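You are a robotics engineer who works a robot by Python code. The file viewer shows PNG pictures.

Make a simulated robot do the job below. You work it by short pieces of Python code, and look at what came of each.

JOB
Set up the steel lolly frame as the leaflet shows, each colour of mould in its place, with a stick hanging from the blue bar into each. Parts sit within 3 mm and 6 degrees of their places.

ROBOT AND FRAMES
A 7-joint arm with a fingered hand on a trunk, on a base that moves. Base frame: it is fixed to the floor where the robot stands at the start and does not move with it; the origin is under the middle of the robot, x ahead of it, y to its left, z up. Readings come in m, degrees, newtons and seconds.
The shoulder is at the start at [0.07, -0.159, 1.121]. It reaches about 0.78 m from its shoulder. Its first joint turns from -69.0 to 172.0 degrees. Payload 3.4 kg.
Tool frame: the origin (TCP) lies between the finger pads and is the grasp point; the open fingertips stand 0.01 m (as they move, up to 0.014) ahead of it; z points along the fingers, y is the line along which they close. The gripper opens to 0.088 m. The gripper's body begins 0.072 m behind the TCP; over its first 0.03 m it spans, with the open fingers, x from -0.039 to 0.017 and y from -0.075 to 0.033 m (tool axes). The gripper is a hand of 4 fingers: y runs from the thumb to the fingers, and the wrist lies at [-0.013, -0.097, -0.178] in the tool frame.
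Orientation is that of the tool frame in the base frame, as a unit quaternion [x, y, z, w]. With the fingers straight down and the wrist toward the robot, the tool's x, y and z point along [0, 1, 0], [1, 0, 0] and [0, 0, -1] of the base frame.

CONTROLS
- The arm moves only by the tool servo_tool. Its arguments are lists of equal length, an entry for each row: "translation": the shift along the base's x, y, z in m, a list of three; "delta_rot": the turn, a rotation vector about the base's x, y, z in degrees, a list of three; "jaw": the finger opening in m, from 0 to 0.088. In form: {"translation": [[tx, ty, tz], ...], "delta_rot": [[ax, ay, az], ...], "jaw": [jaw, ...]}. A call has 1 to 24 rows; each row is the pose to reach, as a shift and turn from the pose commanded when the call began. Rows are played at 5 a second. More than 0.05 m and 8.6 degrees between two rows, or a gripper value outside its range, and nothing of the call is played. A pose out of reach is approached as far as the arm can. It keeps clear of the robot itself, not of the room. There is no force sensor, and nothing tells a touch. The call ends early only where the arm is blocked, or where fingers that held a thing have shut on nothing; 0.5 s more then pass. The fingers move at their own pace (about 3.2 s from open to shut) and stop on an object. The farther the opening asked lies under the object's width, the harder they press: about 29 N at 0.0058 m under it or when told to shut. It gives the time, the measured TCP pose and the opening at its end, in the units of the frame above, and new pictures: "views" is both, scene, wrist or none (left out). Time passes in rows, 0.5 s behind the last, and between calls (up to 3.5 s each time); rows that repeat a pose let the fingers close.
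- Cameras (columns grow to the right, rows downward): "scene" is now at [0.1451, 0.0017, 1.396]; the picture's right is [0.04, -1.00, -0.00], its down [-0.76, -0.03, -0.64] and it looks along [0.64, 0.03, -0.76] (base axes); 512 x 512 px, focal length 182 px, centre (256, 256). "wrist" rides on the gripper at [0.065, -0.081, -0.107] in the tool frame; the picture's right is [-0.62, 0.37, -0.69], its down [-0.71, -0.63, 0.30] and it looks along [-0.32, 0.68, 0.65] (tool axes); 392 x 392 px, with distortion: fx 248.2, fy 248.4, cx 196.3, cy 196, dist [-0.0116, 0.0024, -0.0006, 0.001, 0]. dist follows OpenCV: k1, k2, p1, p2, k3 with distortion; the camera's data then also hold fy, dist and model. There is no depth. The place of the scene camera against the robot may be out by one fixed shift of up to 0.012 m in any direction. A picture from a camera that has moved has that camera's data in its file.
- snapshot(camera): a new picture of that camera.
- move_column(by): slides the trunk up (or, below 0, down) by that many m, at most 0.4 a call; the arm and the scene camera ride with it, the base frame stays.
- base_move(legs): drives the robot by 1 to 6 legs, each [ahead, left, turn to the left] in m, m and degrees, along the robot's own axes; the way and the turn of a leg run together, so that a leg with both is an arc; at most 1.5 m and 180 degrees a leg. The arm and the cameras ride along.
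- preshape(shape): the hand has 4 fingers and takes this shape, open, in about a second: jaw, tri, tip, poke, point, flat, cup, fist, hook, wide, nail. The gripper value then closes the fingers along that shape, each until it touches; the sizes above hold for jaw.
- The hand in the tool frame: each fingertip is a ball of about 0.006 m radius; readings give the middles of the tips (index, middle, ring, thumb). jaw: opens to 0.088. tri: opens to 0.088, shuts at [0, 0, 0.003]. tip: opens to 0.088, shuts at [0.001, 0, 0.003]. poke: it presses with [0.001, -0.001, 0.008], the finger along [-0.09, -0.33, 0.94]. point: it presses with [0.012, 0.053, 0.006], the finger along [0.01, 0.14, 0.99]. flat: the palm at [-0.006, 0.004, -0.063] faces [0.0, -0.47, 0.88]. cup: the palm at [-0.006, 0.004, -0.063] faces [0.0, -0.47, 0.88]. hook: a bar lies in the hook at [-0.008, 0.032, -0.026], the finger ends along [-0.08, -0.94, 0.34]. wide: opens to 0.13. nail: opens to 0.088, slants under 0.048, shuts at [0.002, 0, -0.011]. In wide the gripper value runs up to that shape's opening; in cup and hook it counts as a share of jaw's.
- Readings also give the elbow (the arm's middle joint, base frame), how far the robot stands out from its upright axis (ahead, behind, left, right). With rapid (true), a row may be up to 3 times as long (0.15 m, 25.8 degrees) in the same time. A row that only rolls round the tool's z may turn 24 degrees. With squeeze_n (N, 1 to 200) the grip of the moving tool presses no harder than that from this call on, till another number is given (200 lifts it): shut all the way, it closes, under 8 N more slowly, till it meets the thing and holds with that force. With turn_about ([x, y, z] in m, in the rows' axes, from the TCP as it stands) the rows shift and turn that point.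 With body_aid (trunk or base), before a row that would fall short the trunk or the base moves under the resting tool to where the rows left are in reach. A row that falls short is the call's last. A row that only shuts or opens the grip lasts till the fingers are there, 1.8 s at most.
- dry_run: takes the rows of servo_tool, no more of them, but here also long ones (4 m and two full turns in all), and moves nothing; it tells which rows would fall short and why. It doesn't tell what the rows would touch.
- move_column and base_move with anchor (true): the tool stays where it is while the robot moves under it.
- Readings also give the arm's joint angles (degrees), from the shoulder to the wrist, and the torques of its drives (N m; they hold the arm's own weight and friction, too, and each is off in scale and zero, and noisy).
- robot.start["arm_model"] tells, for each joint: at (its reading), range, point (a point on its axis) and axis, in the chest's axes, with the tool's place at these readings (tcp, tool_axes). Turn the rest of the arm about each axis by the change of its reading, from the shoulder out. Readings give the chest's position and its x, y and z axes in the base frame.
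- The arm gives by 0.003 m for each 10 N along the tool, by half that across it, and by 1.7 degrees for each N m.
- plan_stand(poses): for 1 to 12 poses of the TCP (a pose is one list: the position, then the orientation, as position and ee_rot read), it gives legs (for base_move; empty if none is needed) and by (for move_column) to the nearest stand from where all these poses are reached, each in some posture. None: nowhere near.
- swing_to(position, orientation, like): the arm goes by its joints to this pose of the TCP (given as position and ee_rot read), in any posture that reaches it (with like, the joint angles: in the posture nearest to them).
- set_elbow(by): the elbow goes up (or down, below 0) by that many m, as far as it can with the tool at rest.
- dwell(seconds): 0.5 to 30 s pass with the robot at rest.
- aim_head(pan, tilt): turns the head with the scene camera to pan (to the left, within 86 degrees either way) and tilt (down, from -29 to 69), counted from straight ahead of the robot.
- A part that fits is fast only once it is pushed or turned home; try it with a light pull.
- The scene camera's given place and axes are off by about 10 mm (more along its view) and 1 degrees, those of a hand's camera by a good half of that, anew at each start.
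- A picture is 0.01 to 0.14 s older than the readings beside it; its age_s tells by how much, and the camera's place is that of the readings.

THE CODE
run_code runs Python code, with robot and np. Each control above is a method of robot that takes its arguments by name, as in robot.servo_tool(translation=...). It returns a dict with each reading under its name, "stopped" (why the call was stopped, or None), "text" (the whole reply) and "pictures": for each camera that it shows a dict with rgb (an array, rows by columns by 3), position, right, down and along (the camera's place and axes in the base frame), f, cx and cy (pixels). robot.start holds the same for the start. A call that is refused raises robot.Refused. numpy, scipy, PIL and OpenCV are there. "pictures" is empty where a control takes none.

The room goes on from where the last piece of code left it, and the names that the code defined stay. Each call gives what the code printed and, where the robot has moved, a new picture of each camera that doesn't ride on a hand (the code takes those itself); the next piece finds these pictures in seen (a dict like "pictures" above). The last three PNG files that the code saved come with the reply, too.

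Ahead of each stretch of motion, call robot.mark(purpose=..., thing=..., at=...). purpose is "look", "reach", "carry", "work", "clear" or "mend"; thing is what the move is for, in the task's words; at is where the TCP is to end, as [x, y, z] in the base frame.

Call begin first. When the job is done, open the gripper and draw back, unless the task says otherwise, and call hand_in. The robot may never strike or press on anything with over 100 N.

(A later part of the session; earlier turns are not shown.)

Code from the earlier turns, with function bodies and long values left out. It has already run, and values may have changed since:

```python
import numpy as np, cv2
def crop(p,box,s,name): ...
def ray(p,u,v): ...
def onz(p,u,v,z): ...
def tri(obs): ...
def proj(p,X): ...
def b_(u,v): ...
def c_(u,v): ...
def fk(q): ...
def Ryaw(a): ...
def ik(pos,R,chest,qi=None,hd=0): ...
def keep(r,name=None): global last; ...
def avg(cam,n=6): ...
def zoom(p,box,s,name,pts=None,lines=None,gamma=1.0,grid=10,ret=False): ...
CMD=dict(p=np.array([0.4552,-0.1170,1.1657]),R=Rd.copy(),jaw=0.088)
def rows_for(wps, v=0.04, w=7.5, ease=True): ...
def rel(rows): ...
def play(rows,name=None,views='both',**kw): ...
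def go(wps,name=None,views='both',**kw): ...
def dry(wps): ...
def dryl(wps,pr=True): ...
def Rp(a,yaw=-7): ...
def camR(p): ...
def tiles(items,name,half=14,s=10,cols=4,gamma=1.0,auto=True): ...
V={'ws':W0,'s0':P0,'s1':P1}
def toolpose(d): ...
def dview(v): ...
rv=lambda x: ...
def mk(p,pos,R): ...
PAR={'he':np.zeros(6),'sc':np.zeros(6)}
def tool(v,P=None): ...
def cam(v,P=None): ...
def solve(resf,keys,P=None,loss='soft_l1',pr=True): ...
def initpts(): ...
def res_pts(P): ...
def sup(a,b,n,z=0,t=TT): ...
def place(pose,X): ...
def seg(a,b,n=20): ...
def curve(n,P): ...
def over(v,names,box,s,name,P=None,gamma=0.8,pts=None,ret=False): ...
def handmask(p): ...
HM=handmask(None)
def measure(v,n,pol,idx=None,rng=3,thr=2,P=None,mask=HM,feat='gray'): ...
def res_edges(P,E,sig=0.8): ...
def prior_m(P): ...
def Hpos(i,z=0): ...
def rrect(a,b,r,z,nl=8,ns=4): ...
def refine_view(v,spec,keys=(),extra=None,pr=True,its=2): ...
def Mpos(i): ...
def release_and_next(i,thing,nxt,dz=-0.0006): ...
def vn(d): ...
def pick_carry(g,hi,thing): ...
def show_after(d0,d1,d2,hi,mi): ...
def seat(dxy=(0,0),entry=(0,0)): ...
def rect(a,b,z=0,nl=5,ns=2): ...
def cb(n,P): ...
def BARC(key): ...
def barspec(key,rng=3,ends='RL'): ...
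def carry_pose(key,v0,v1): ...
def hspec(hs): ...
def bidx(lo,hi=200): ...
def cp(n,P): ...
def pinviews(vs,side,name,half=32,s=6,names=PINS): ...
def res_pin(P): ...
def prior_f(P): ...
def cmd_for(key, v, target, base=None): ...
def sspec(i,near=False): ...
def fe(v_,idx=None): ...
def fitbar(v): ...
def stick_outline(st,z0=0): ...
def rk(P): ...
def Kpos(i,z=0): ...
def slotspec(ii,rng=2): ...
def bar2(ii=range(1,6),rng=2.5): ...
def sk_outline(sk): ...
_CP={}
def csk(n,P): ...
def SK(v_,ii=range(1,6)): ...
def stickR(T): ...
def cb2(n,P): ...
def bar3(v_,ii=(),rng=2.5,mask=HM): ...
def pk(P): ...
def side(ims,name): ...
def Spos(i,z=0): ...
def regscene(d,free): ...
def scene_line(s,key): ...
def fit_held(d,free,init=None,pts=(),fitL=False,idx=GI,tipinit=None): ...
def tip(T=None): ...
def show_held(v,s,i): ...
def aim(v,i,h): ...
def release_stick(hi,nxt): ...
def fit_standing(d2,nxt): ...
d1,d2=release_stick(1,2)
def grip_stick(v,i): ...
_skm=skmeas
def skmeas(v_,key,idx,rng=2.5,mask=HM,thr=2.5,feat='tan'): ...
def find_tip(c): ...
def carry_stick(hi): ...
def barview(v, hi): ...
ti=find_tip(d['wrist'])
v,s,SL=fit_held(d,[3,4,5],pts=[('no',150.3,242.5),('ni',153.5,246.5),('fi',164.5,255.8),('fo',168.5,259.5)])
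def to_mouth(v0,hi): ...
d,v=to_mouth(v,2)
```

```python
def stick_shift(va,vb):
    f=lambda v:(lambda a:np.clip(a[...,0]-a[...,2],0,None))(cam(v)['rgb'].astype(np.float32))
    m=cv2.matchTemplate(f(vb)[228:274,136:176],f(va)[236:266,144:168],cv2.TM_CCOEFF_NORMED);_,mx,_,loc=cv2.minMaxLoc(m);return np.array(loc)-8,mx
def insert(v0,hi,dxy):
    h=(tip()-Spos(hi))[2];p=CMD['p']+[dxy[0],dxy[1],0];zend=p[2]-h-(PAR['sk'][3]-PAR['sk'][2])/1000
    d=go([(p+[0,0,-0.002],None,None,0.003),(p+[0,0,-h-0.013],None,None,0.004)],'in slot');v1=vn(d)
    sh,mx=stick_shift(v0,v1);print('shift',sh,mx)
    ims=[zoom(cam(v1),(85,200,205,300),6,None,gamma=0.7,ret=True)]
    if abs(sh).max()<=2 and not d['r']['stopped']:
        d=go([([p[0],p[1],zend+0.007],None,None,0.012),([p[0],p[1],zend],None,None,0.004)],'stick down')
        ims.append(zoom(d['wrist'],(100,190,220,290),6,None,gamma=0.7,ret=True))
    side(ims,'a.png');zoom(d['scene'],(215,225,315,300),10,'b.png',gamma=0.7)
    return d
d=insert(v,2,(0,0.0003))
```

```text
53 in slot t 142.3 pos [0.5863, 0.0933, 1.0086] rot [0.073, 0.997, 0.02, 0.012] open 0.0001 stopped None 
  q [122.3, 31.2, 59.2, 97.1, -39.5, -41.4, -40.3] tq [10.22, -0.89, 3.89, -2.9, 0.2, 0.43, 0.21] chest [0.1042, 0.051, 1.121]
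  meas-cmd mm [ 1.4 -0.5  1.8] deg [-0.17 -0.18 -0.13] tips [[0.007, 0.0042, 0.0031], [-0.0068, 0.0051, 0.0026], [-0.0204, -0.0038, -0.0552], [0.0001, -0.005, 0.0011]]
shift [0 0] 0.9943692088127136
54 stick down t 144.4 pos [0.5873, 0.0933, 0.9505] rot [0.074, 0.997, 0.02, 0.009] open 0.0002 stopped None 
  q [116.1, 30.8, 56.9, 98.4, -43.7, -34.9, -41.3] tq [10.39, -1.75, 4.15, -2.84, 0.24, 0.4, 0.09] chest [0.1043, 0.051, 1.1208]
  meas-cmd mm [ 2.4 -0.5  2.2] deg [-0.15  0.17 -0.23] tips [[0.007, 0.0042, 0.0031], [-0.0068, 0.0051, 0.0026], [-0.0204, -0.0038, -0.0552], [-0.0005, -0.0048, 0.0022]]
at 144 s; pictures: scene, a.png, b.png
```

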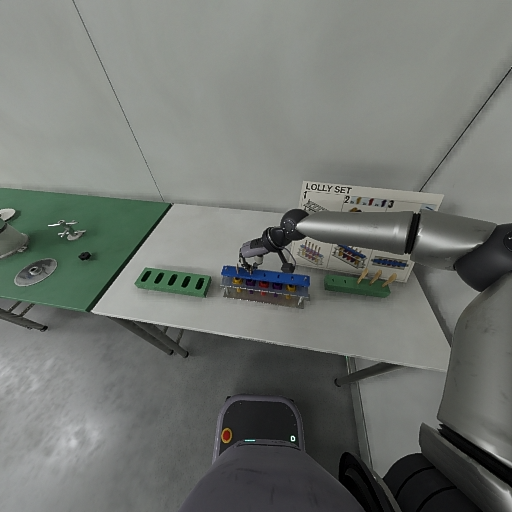

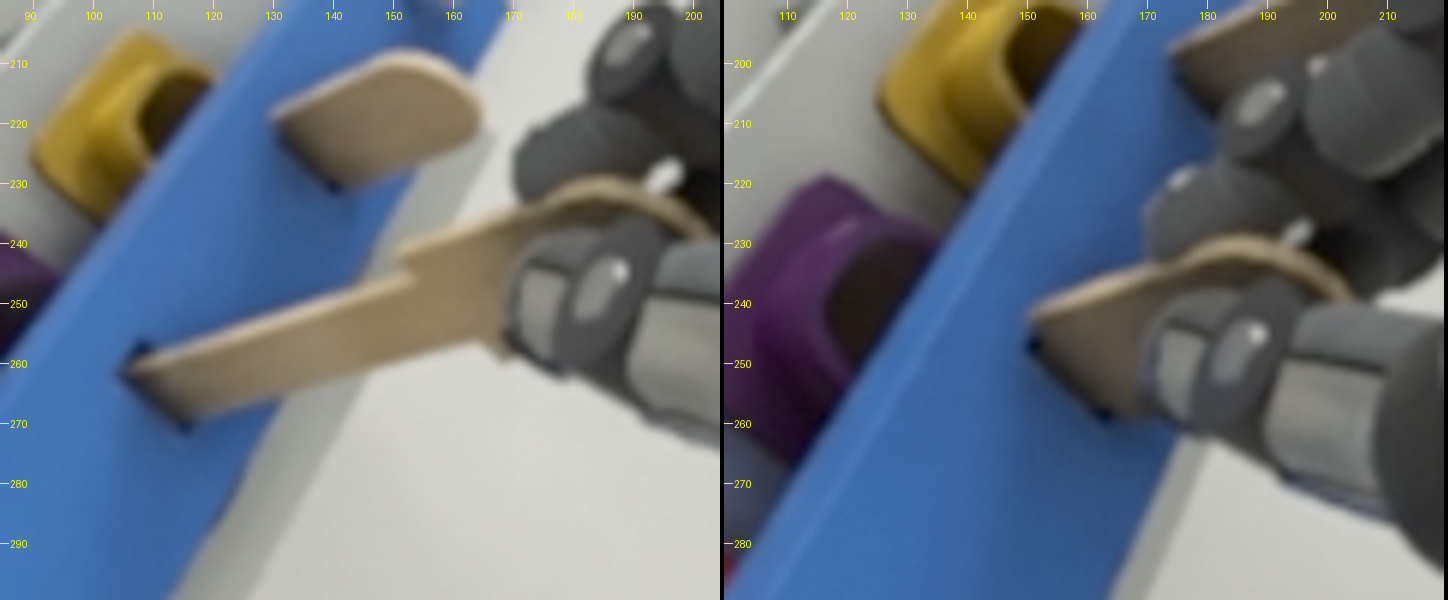

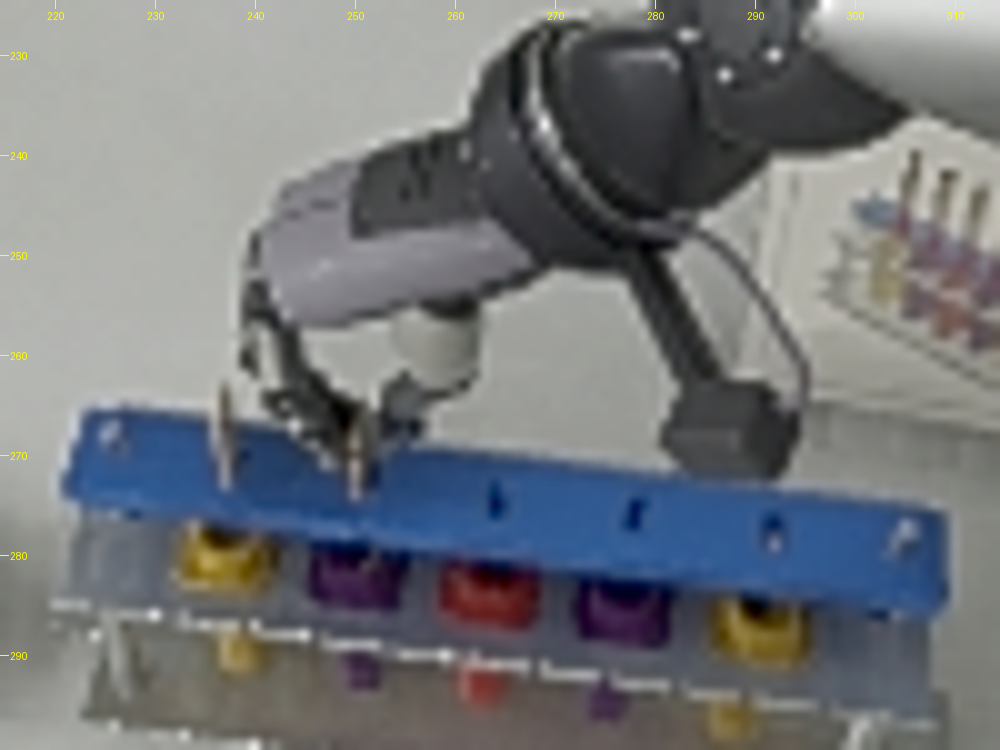

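```python
def release_stick(hi,nxt):
    p=CMD['p']+[0,0,-0.001];R=CMD['R']
    robot.mark(purpose='clear',thing='stick',at=list(p+[0,0,0.03]))
    d1=play([(p,R,0.0),(p,R,0.014),(p+[0,0,0.01],R,0.014),(p+[0,0,0.032],R,0.014)],'stick released');v=barview(vn(d1),hi)
    PAR['U%d'%hi]=np.r_[Spos(hi,36)*1000,PAR['B'][3],0,0]
    a=over(v,BARC('B')+[('sk','U%d'%k,v) for k in range(1,hi+1)],(100,180,220,290),6,None,ret=True)
    side([a,zoom(cam(v),(100,180,220,290),6,None,gamma=0.7,ret=True)],'a.png')
    if nxt is None: return d1,None
    T=PAR['T%d'%nxt];Rg=rv([0.5,T[5],0])@Ryaw(82.3-4);pre=T[:3]/1000-Rg@[0,-0.0012,0.019]
    robot.mark(purpose='reach',thing='stick',at=list(T[:3]/1000-[0,0,0.009]))
    wp=[(p+[-0.002,-0.02,0.038],R,0.018,0.04),(pre+[0.002,0.03,0.022],Rg,0.018,0.047),(pre,Rg,0.018,0.02)]
    r=robot.dry_run(**rel(rows_for(wp)));assert r['text'].startswith('every'),r['text']
    d2=go(wp,'pre s%d'%nxt);print('elbow',last['elbow'],last['stands out'])
    fit_standing(d2,nxt)
    return d1,d2
d1,d2=release_stick(2,3)
```

```text
55 stick released t 146.5 pos [0.5861, 0.0955, 0.9807] rot [0.073, 0.997, 0.021, 0.011] open 0.0152 stopped None 
  q [119.5, 31.1, 58.2, 98.1, -41.8, -38.2, -40.4] tq [11.09, -0.75, 4.27, -2.73, 0.28, 0.26, 0.21] chest [0.1043, 0.051, 1.1208]
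  meas-cmd mm [1.2 1.7 1.4] deg [-0.05 -0.07 -0.12] tips [[0.0075, 0.0124, 0.0029], [-0.0067, 0.013, 0.0039], [-0.021, -0.0063, -0.0458], [0.0002, -0.0136, 0.0027]]
rms 0.31935530762676184
[13, 26, 0, 14]
dw55 [-0.19 -0.38  0.18  0.01 -0.   -0.12] [0.25 0.2  0.48 0.14 0.15 0.1 ]
56 pre s3 t 149.0 pos [0.6055, -0.2628, 0.9519] rot [0.103, 0.994, 0.006, -0.019] open 0.0186 stopped None 
  q [115.4, 63.1, 53.0, 70.2, -36.7, -76.1, -83.1] tq [8.93, -4.59, 3.8, -2.31, 0.35, 0.02, 0.09] chest [0.1036, 0.0516, 1.1196]
  meas-cmd mm [-0.6  1.3  2.1] deg [ 0.4  -0.15 -0.14] tips [[0.0071, 0.0141, 0.0031], [-0.007, 0.015, 0.0037], [-0.021, -0.0063, -0.0458], [0.0004, -0.0143, 0.0015]]
elbow [0.3121, -0.3441, 1.1659] [0.547, 0.241, 0.263, 0.479]
rms 0.34620899298118496
T3 [ 605.26 -265.13  930.87   -7.8     0.35    2.25] [0.42 0.55 0.2  1.31 0.51 0.38]
T4 [ 600.31 -305.16  930.89   -7.66    0.37    2.38] [0.45 0.48 0.2  0.84 0.32 0.39]
dw56 [-0.94  0.07 -0.43  0.02  0.02 -0.03] [0.5  0.47 0.59 0.15 0.15 0.15]
stick top in tool [-1.4272 -1.396  19.8846]
at 149 s; pictures: scene, a.png, b.png
```

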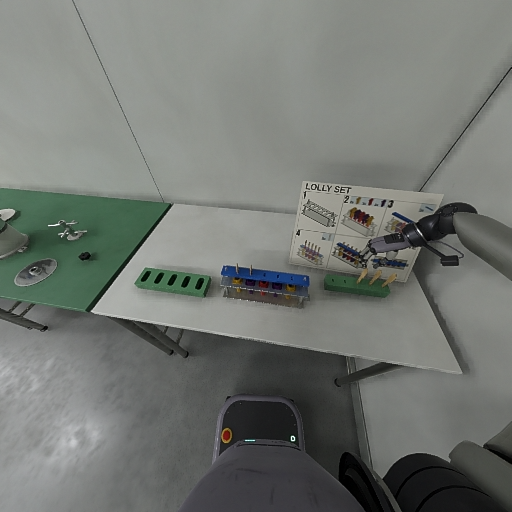

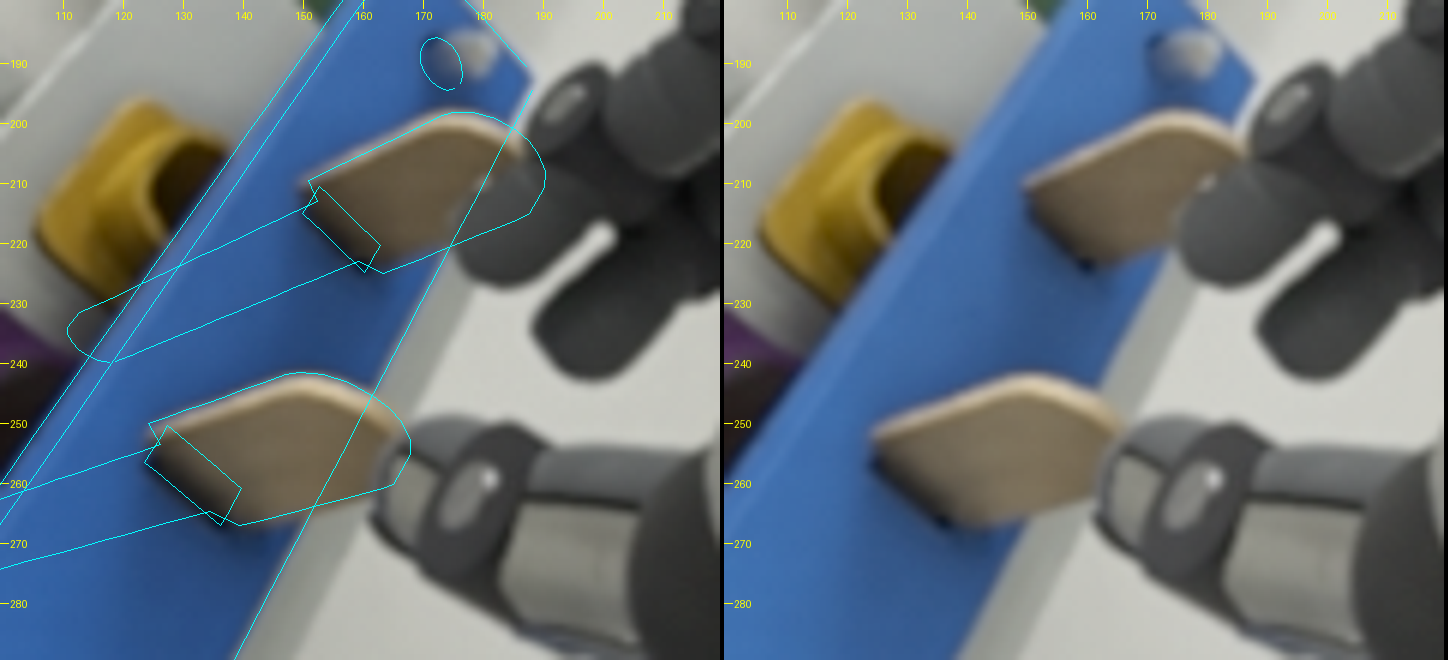

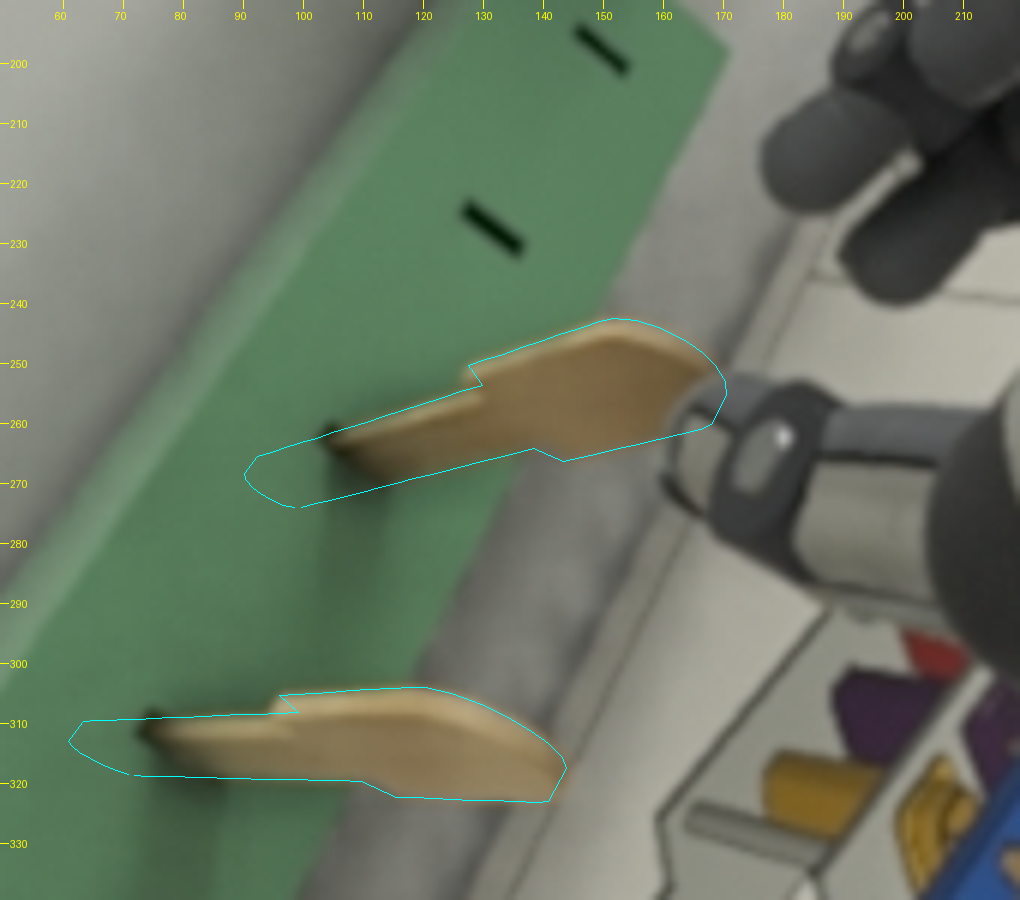

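```python
d=grip_stick(vn(d2),3)
V['s56']=d2['scene'];PAR['ds56']=PAR['dsB'].copy()
# room corner: vertical line
def hline(s,u,w):
    o,dd=ray(cam(s),u,w);return o[:2],dd[:2]/np.linalg.norm(dd[:2])
A=np.zeros((2,2));b=np.zeros(2)
for s_,u,w in [('s0',270+950/7,160+5/7),('s0',501,0),('s1',500,161),('s1',511,150.5),('s56',511,68.5),('s56',443,158)]:
    o,dd=hline(s_,u,w);M=np.eye(2)-np.outer(dd,dd);A+=M;b+=M@o;print(s_,o,dd)
print('corner',np.linalg.solve(A,b))
print('table edge',onz(cam('s56'),461,372,0.8225),onz(cam('s56'),412,272,0.8225),onz(cam('s0'),420,331,0.8225))
print('skirt base',[onz(cam('s0'),*uv,0) for uv in[(333.5,330),(339.5,400),(345.5,445)]])
zoom(cam('s56'),(330,250,512,470),5,'b.png');zoom(cam('s1'),(360,130,512,470),3,'c.png')
```

```text
57 grip s3 t 152.2 pos [0.6073, -0.2635, 0.9212] rot [0.103, 0.994, 0.005, -0.019] open 0.0 stopped None 
  q [111.6, 62.5, 52.3, 69.6, -35.6, -72.9, -86.0] tq [9.5, -4.33, 3.83, -2.21, 0.37, -0.01, 0.17] chest [0.1037, 0.0517, 1.1196]
  meas-cmd mm [0.9 0.7 0.3] deg [ 0.29 -0.14 -0.14] tips [[0.0072, 0.0037, 0.0021], [-0.0067, 0.0029, 0.0028], [-0.0214, -0.0059, -0.0509], [-0.0001, -0.0072, 0.0017]]
s0 [0.1572 0.0114] [ 0.8057 -0.5923]
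s0 [0.1572 0.0114] [ 0.8062 -0.5917]
s1 [0.2063 0.343 ] [ 0.6405 -0.768 ]
s1 [0.2063 0.343 ] [ 0.6393 -0.7689]
s56 [0.2602 0.0639] [ 0.7359 -0.6771]
s56 [0.2602 0.0639] [ 0.7387 -0.674 ]
corner [ 0.9944 -0.6053]
table edge [ 0.3526 -0.4685  0.8225] [ 0.6741 -0.5075  0.8225] [ 0.3529 -0.4713  0.8225]
skirt base [array([ 0.6265, -0.5407,  0.    ]), array([ 0.2171, -0.4773,  0.    ]), array([ 0.0292, -0.4596,  0.    ])]
at 152 s; pictures: scene, a.png, b.png, c.png
```

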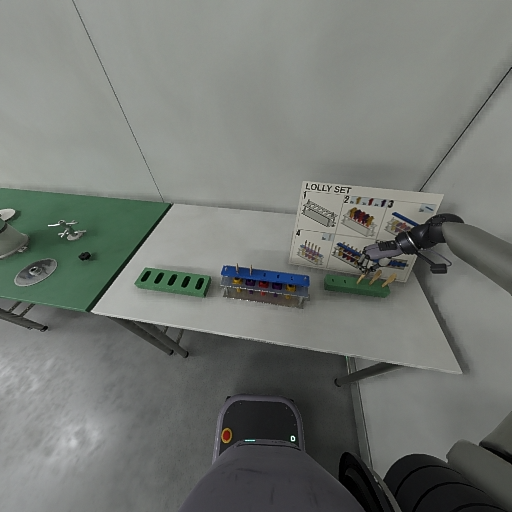

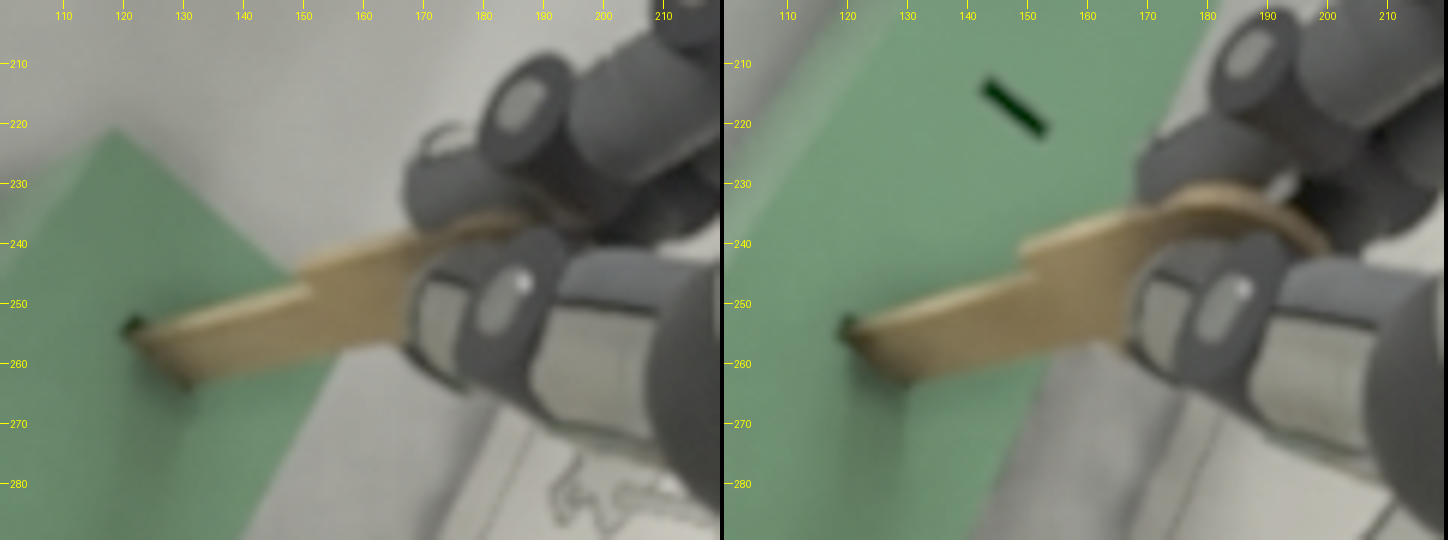

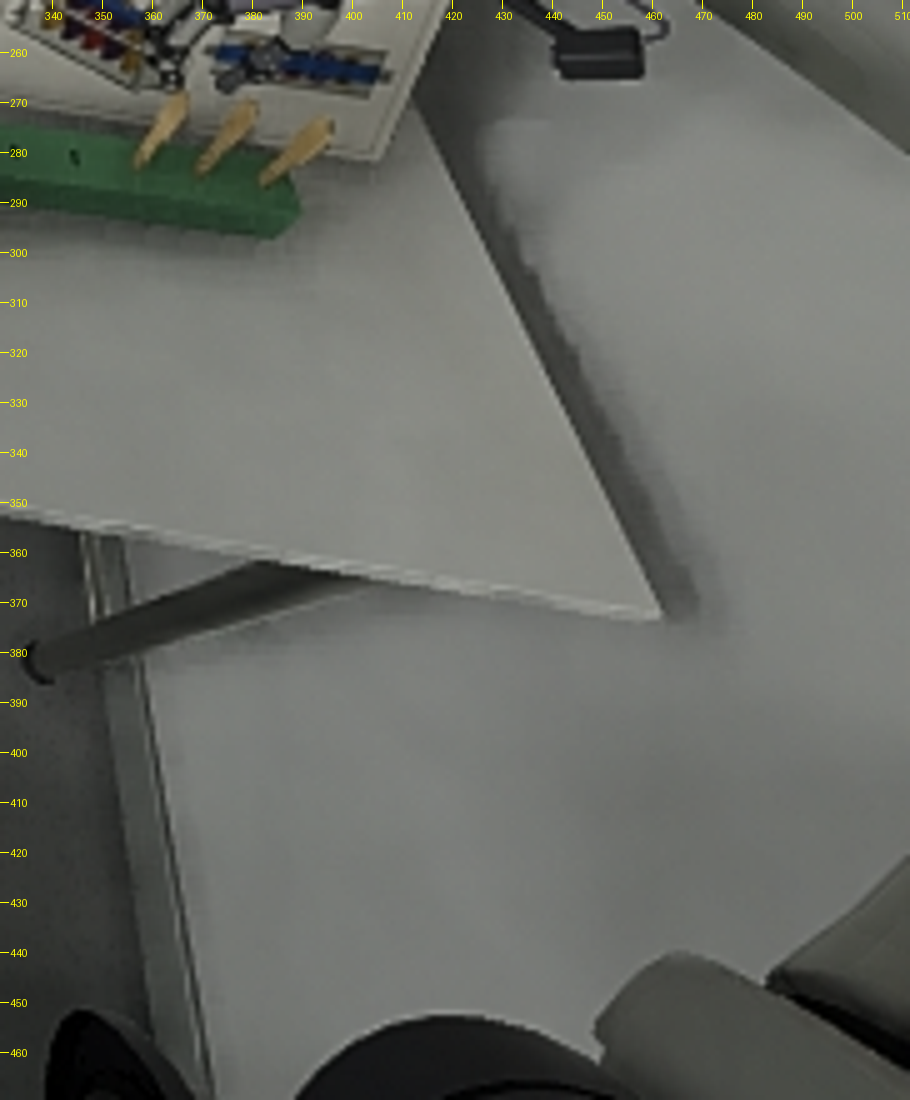

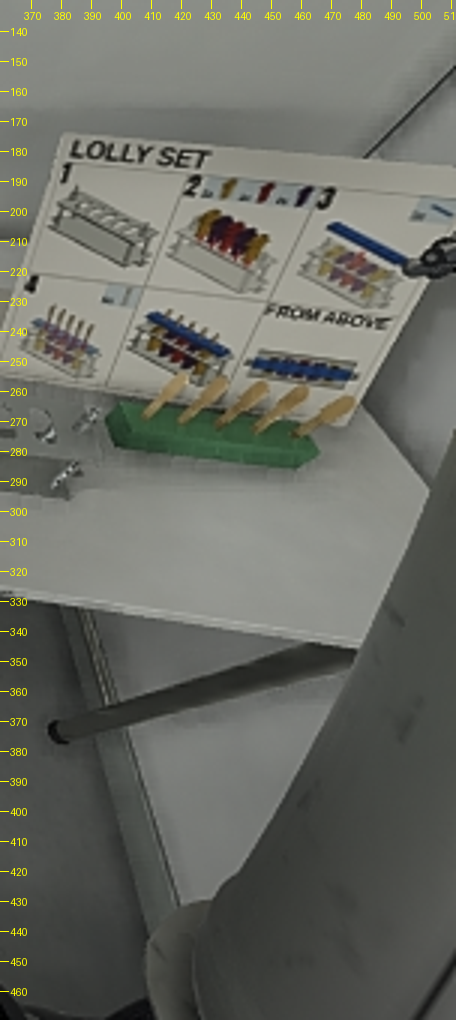

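```python
def carry_stick(hi,yaw=2):
    p=CMD['p'].copy();s=Spos(hi);Rh=rv([2,-1,0])@Ryaw(82.9-yaw)
    robot.mark(purpose='carry',thing='stick',at=list(Spos(hi,28)))
    y2=max(p[1]+0.06,-0.125)
    wp=[(p+[0,0,0.04],None,None,0.012),([p[0]*0.6+0.4*s[0],(p[1]+y2)/2-0.005,1.015],Rh,None,0.04),([s[0],y2,1.05],Rh,None,0.045),(s+[-0.002,-0.015,0.126],Rh,None,0.045),(s+[0,0,0.112],Rh,None,0.02)]
    r=robot.dry_run(**rel(rows_for(wp)));assert r['text'].startswith('every'),r['text']
    return go(wp,'above slot %d'%hi)
d=carry_stick(3);v=barview(vn(d),3);ti=find_tip(d['wrist']);print(ti)
v,s,SL=fit_held(d,[4,5],init=[0,0],tipinit=ti)
show_held(v,s,3)
zoom(cam(v),(85,230,185,300),12,'b.png',gamma=0.7)
```

```text
58 above slot 3 t 155.9 pos [0.5795, 0.0508, 1.0364] rot [0.08, 0.997, 0.018, 0.009] open 0.0006 stopped None 
  q [126.0, 38.7, 59.8, 99.3, -39.5, -47.9, -41.2] tq [9.65, -2.8, 4.04, -3.25, 0.27, 0.43, 0.1] chest [0.1033, 0.0522, 1.1203]
  meas-cmd mm [-0.8 -0.7  0.9] deg [-0.03 -0.19 -0.08] tips [[0.0084, 0.0038, 0.003], [-0.0067, 0.0029, 0.0028], [-0.0211, -0.0034, -0.0545], [0.0008, -0.0072, 0.0016]]
rms 0.32562911637142855
[22, 31, 0, 14]
dw58 [ 0.52 -0.53  0.32 -0.02 -0.07 -0.12] [0.33 0.29 0.55 0.14 0.14 0.09]
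[np.float64(98.0), np.float64(267.6)]
scene reg [-0.04  0.07 -0.1  -0.02 -0.03  0.06] [[0.0, 0.4], [0.1, 0.3]]
rms 0.4571792305389118
n 36 17 G [ 579.34   48.92 1046.21  -13.7    -1.24    1.31] [0.63 0.5  0.77 2.68 0.37 0.48] finger yaw -3.7 sk [  4.99   8.47  37.   108.5    2.48] grip in tool [ 1.2 -2.2  2.2]
tip - slot (mm) [-3.46 -4.91 14.25]
at 156 s; pictures: scene, a.png, b.png
```

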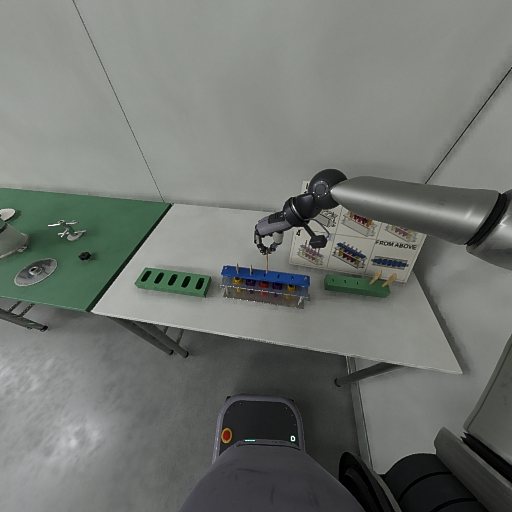

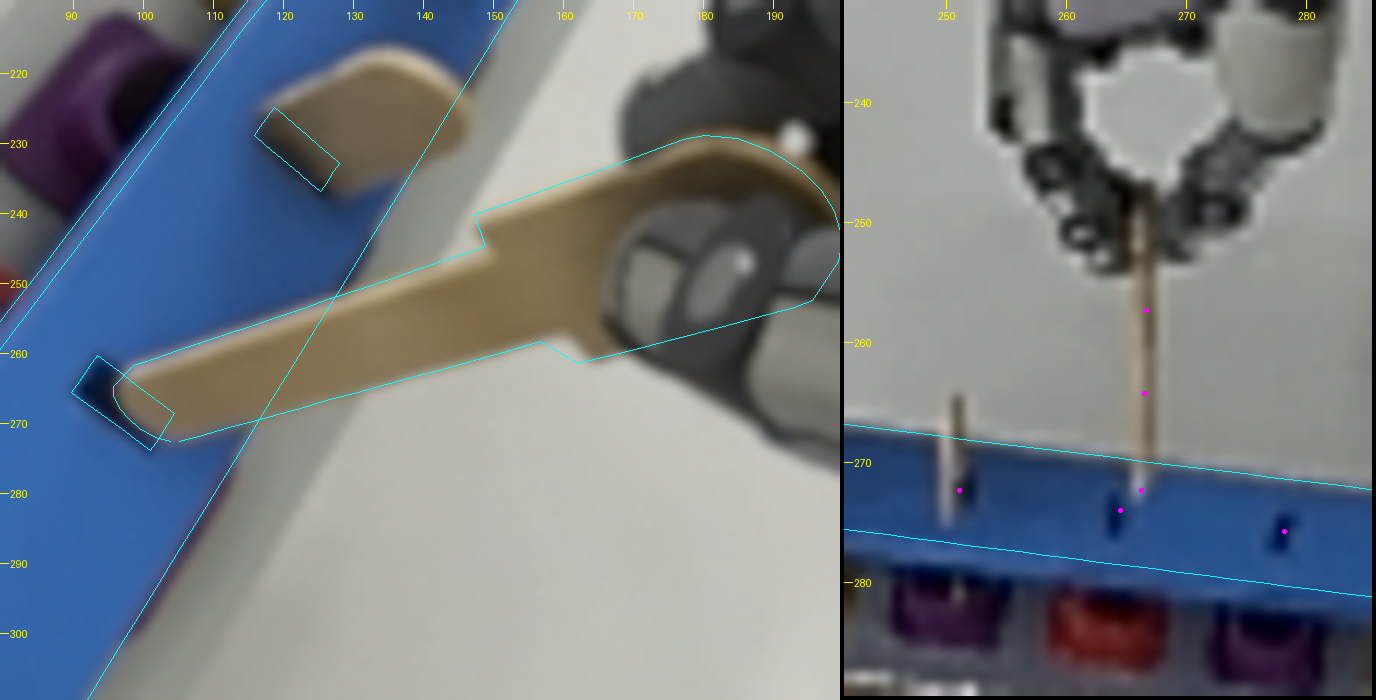

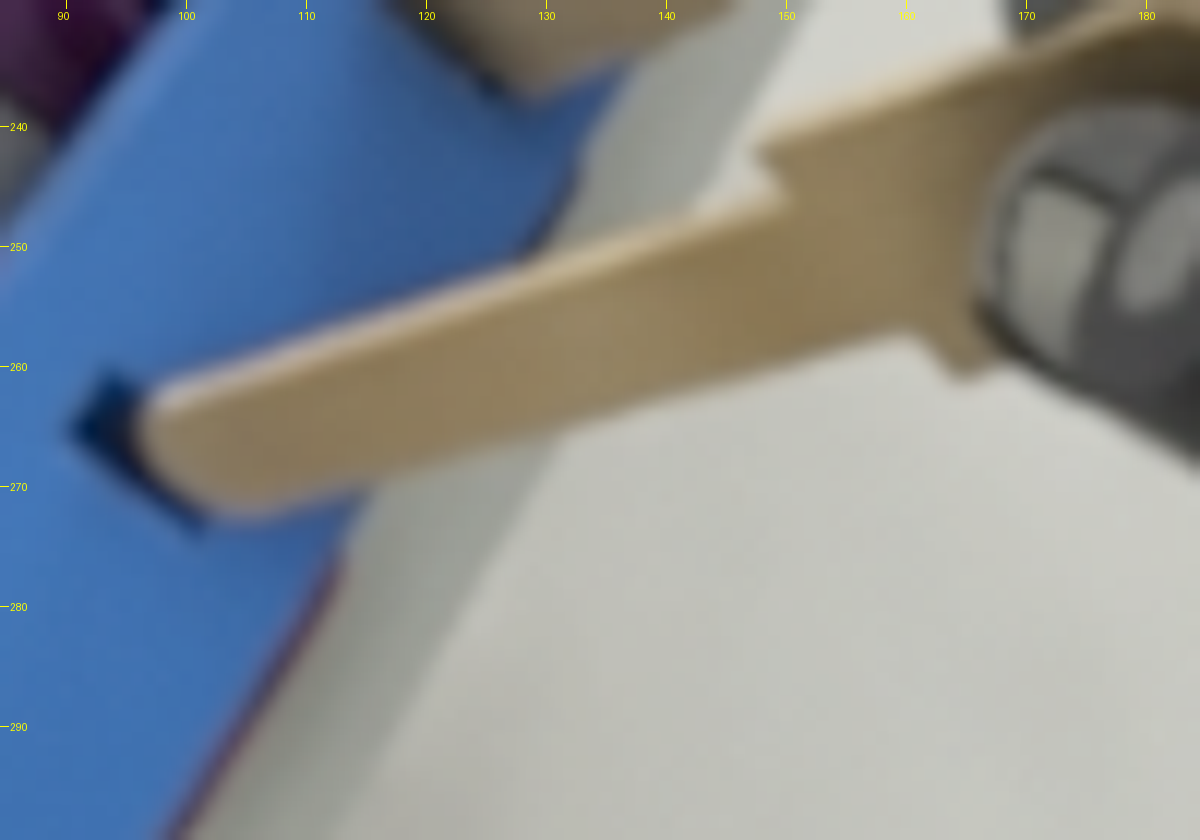

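```python
PAR['sk'][2]=36
v,s,SL=fit_held(d,[4,5],pts=[('no',147,242.5),('ni',150,246.7),('fi',160,257.2),('fo',164.3,261.2)]);print((tip()-Spos(3))*1000)
d,v=to_mouth(v,3)
```

```text
scene reg [-0.04  0.07 -0.1  -0.02 -0.03  0.06] [[0.0, 0.4], [0.1, 0.3]]
rms 0.5191645328036739
n 36 17 G [ 579.85   49.37 1047.28  -13.06   -1.64    1.76] [0.44 0.37 0.54 1.51 0.25 0.32] finger yaw -3.7 sk [  4.99   8.47  36.   108.5    2.48] grip in tool [ 0.8 -1.7  1.1]
[-3.7874 -5.2278 15.3634]
59 at slot 3 t 157.3 pos [0.5813, 0.053, 1.0241] rot [0.029, 0.999, 0.036, 0.02] open 0.0006 stopped None 
  q [121.7, 39.6, 62.2, 98.5, -38.4, -48.2, -49.4] tq [9.86, -1.7, 4.39, -2.6, 0.29, 0.35, 0.13] chest [0.1034, 0.052, 1.1203]
  meas-cmd mm [ 0.4 -1.1  1.3] deg [ 0.15 -0.03 -0.2 ] tips [[0.0084, 0.0038, 0.003], [-0.0067, 0.0029, 0.0028], [-0.0211, -0.0034, -0.0545], [0.0008, -0.0072, 0.0016]]
rms 0.3390920735693121
[22, 30, 0, 14]
dw59 [ 0.09  0.19  0.26  0.07 -0.02 -0.18] [0.29 0.27 0.52 0.14 0.14 0.09]
scene reg [-0.01  0.06 -0.23 -0.   -0.02  0.09] [[0.1, 0.6], [0.1, 0.4]]
tip - slot (mm) [0.08 0.83 2.69]
[ 580.5951   51.9099 1034.7017   -7.2529    0.2158    0.1118]
at 157 s; pictures: scene, a.png
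```

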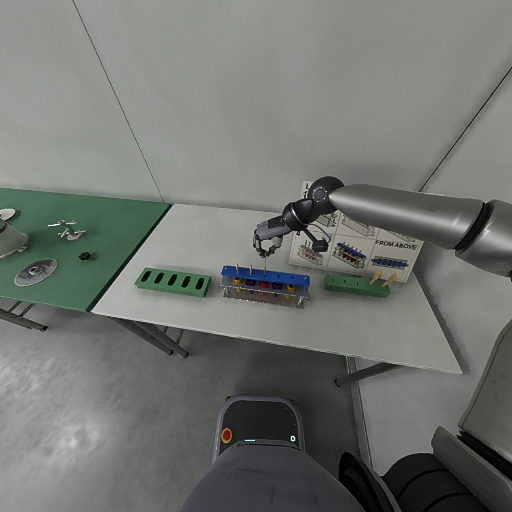

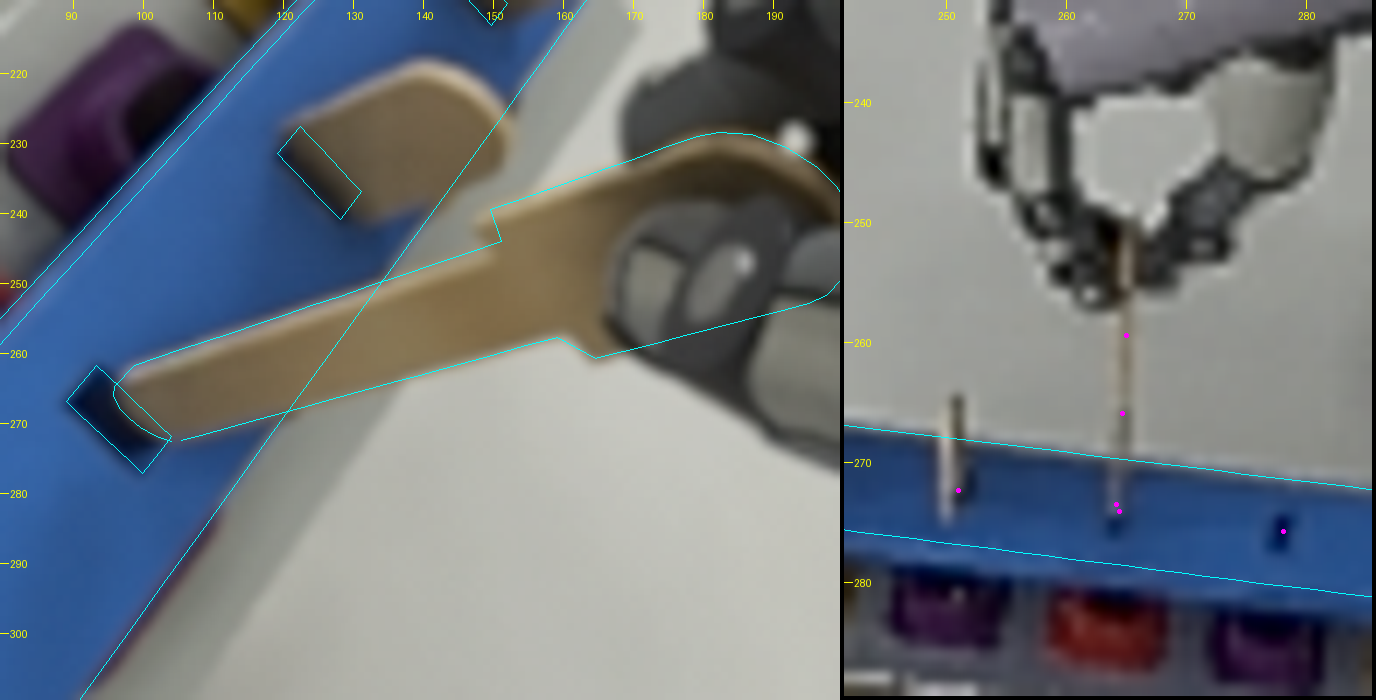

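```python
d=insert(v,3,(-0.0001,-0.0008))
```

```text
60 in slot t 159.0 pos [0.5821, 0.0531, 1.0079] rot [0.03, 0.999, 0.036, 0.021] open 0.0006 stopped None 
  q [120.4, 39.6, 61.3, 99.2, -39.1, -46.3, -50.1] tq [10.01, -2.63, 4.06, -2.54, 0.23, 0.42, 0.23] chest [0.1033, 0.0521, 1.1203]
  meas-cmd mm [ 1.3 -0.2  0.8] deg [ 0.15 -0.14 -0.32] tips [[0.0084, 0.0038, 0.003], [-0.0067, 0.0029, 0.0028], [-0.0211, -0.0034, -0.0545], [0.0008, -0.0072, 0.0016]]
shift [0 0] 0.969277560710907
61 stick down t 161.5 pos [0.5819, 0.053, 0.9489] rot [0.03, 0.999, 0.036, 0.021] open 0.0002 stopped None 
  q [113.7, 39.6, 59.4, 100.4, -42.9, -40.0, -52.4] tq [9.64, -1.57, 3.52, -1.83, 0.17, 0.2, 0.15] chest [0.1033, 0.052, 1.12]
  meas-cmd mm [ 1.1 -0.3  1.3] deg [ 0.15 -0.14 -0.32] tips [[0.0084, 0.0038, 0.003], [-0.0067, 0.0029, 0.0028], [-0.0211, -0.0034, -0.0545], [0.0008, -0.0072, 0.0016]]
at 162 s; pictures: scene, a.png, b.png
```

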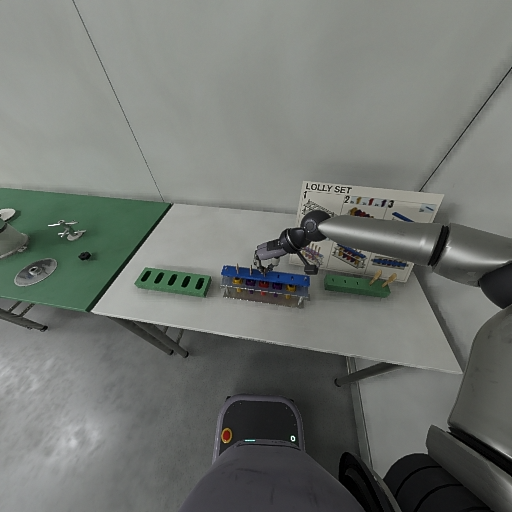

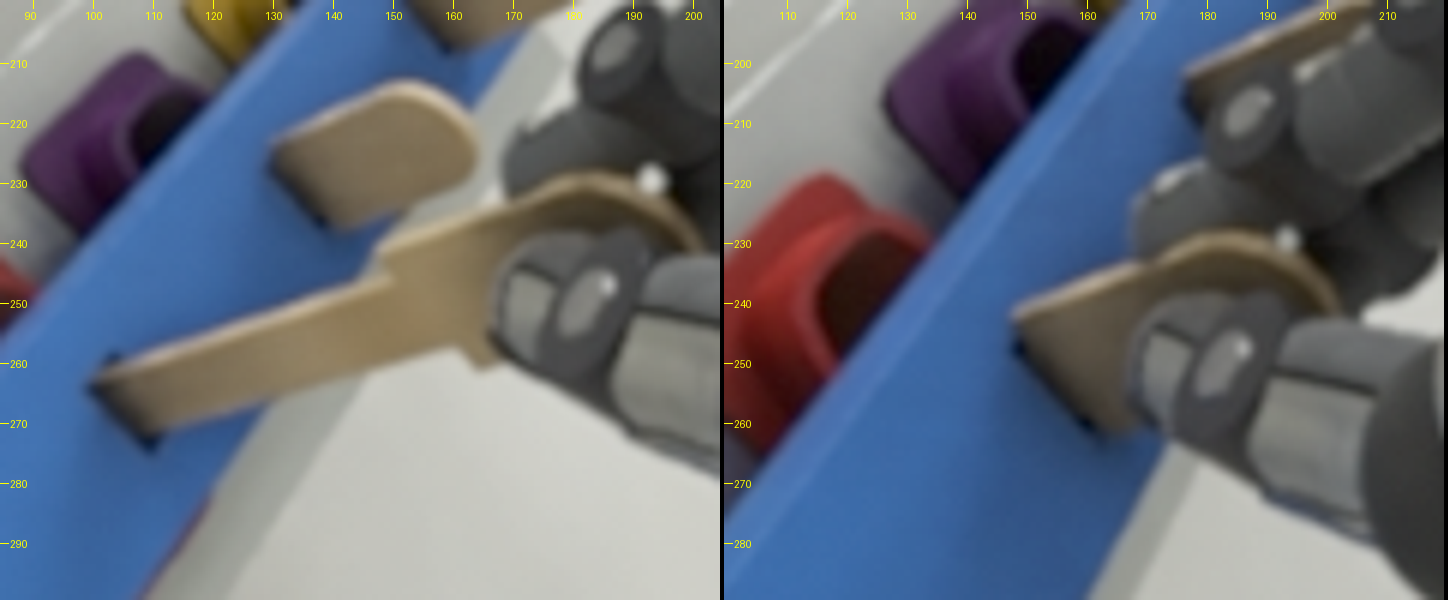

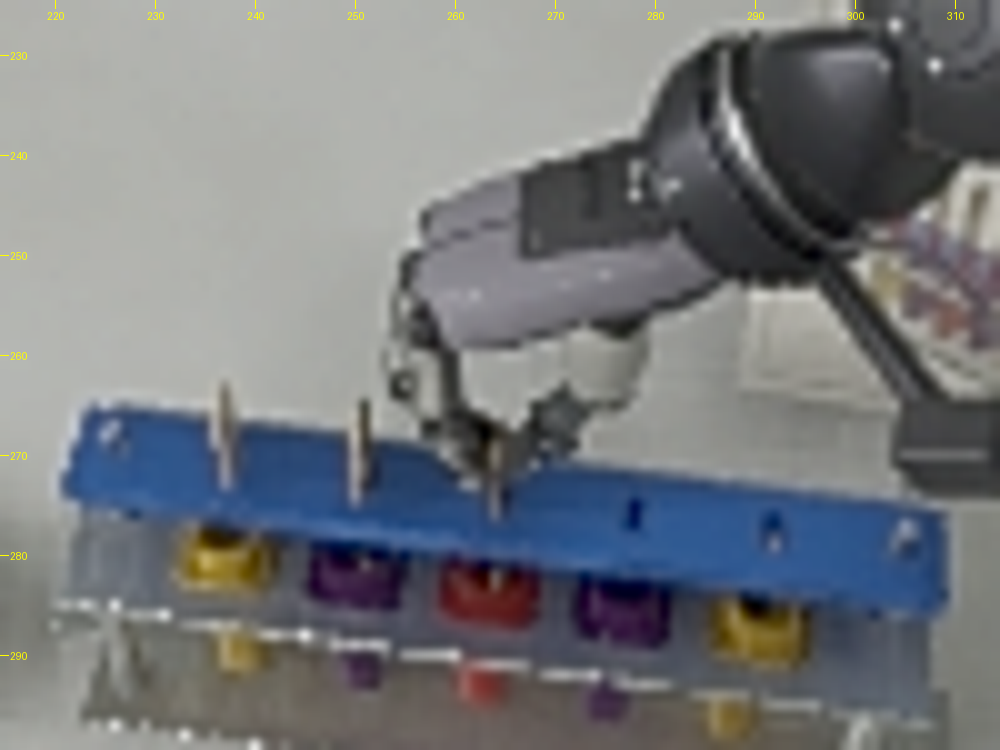

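```python
def release_stick(hi,nxt):
    p=CMD['p'].copy();R=CMD['R']
    robot.mark(purpose='clear',thing='stick',at=list(p+[0,0,0.032]))
    d1=play([(p,R,0.014),(p+[0,0,0.01],R,0.014),(p+[0,0,0.032],R,0.014)],'stick released');v=barview(vn(d1),hi)
    PAR['U%d'%hi]=np.r_[Spos(hi,36)*1000,PAR['B'][3],0,0]
    a=over(v,BARC('B')+[('sk','U%d'%k,v) for k in range(1,hi+1)],(100,180,220,290),6,None,ret=True)
    side([a,zoom(cam(v),(100,180,220,290),6,None,gamma=0.7,ret=True)],'a.png')
    if nxt is None: return d1,None
    T=PAR['T%d'%nxt];Rg=rv([0.5,T[5],0])@Ryaw(82.3-3);pre=T[:3]/1000-Rg@[0,-0.0012,0.019]+[0.0008,-0.0003,-0.0005]
    robot.mark(purpose='reach',thing='stick',at=list(T[:3]/1000-[0,0,0.009]))
    wp=[(p+[-0.002,-0.02,0.038],R,0.018,0.04),(pre+[0.002,0.03,0.022],Rg,0.018,0.047),(pre,Rg,0.018,0.02)]
    r=robot.dry_run(**rel(rows_for(wp+[(pre-[0,0,0.03],Rg,0.018)])));assert r['text'].startswith('every'),r['text']
    d2=go(wp,'pre s%d'%nxt);print('elbow',last['elbow'],last['stands out'])
    fit_standing(d2,nxt)
    return d1,d2
d1,d2=release_stick(3,4)
```

```text
62 stick released t 163.5 pos [0.5807, 0.054, 0.9807] rot [0.029, 0.999, 0.036, 0.021] open 0.0148 stopped None 
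  q [117.3, 39.8, 60.4, 100.3, -41.2, -43.1, -50.8] tq [10.77, -2.54, 4.41, -2.81, 0.33, 0.21, 0.2] chest [0.1033, 0.0521, 1.1199]
  meas-cmd mm [-0.1  0.7  1.1] deg [ 0.15 -0.14 -0.21] tips [[0.0085, 0.0129, 0.002], [-0.007, 0.0125, 0.0032], [-0.021, -0.0054, -0.0457], [-0.0005, -0.014, 0.0023]]
rms 0.44233724255874957
[15, 32, 0, 14]
dw62 [-0.48  0.34  0.12  0.07  0.02 -0.2 ] [0.24 0.21 0.47 0.15 0.15 0.09]
63 pre s4 t 166.1 pos [0.6011, -0.3052, 0.9504] rot [0.092, 0.996, 0.004, -0.018] open 0.0182 stopped None 
  q [112.8, 62.7, 53.8, 61.1, -35.7, -82.2, -90.4] tq [8.92, -5.4, 3.53, -2.48, 0.39, -0.05, 0.1] chest [0.1034, 0.051, 1.1199]
  meas-cmd mm [-1.  -0.8  1. ] deg [ 0.15 -0.37  0.14] tips [[0.0085, 0.0157, 0.003], [-0.0084, 0.0152, 0.0025], [-0.021, -0.0054, -0.0457], [0.0006, -0.0164, 0.0018]]
elbow [0.3176, -0.3434, 1.1661] [0.546, 0.241, 0.263, 0.512]
rms 0.2590378340229233
T4 [ 600.32 -304.92  930.91   -7.92    0.35    2.4 ] [0.4  0.56 0.2  1.33 0.52 0.38]
T5 [ 587.22 -344.06  930.88   -8.24   -0.16   -2.49] [0.4  0.49 0.2  0.96 0.39 0.39]
dw63 [-0.52 -0.24 -0.48  0.03  0.01 -0.01] [0.43 0.48 0.59 0.15 0.15 0.15]
stick top in tool [ 0.3282  0.0885 18.1152]
at 166 s; pictures: scene, a.png, b.png
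```

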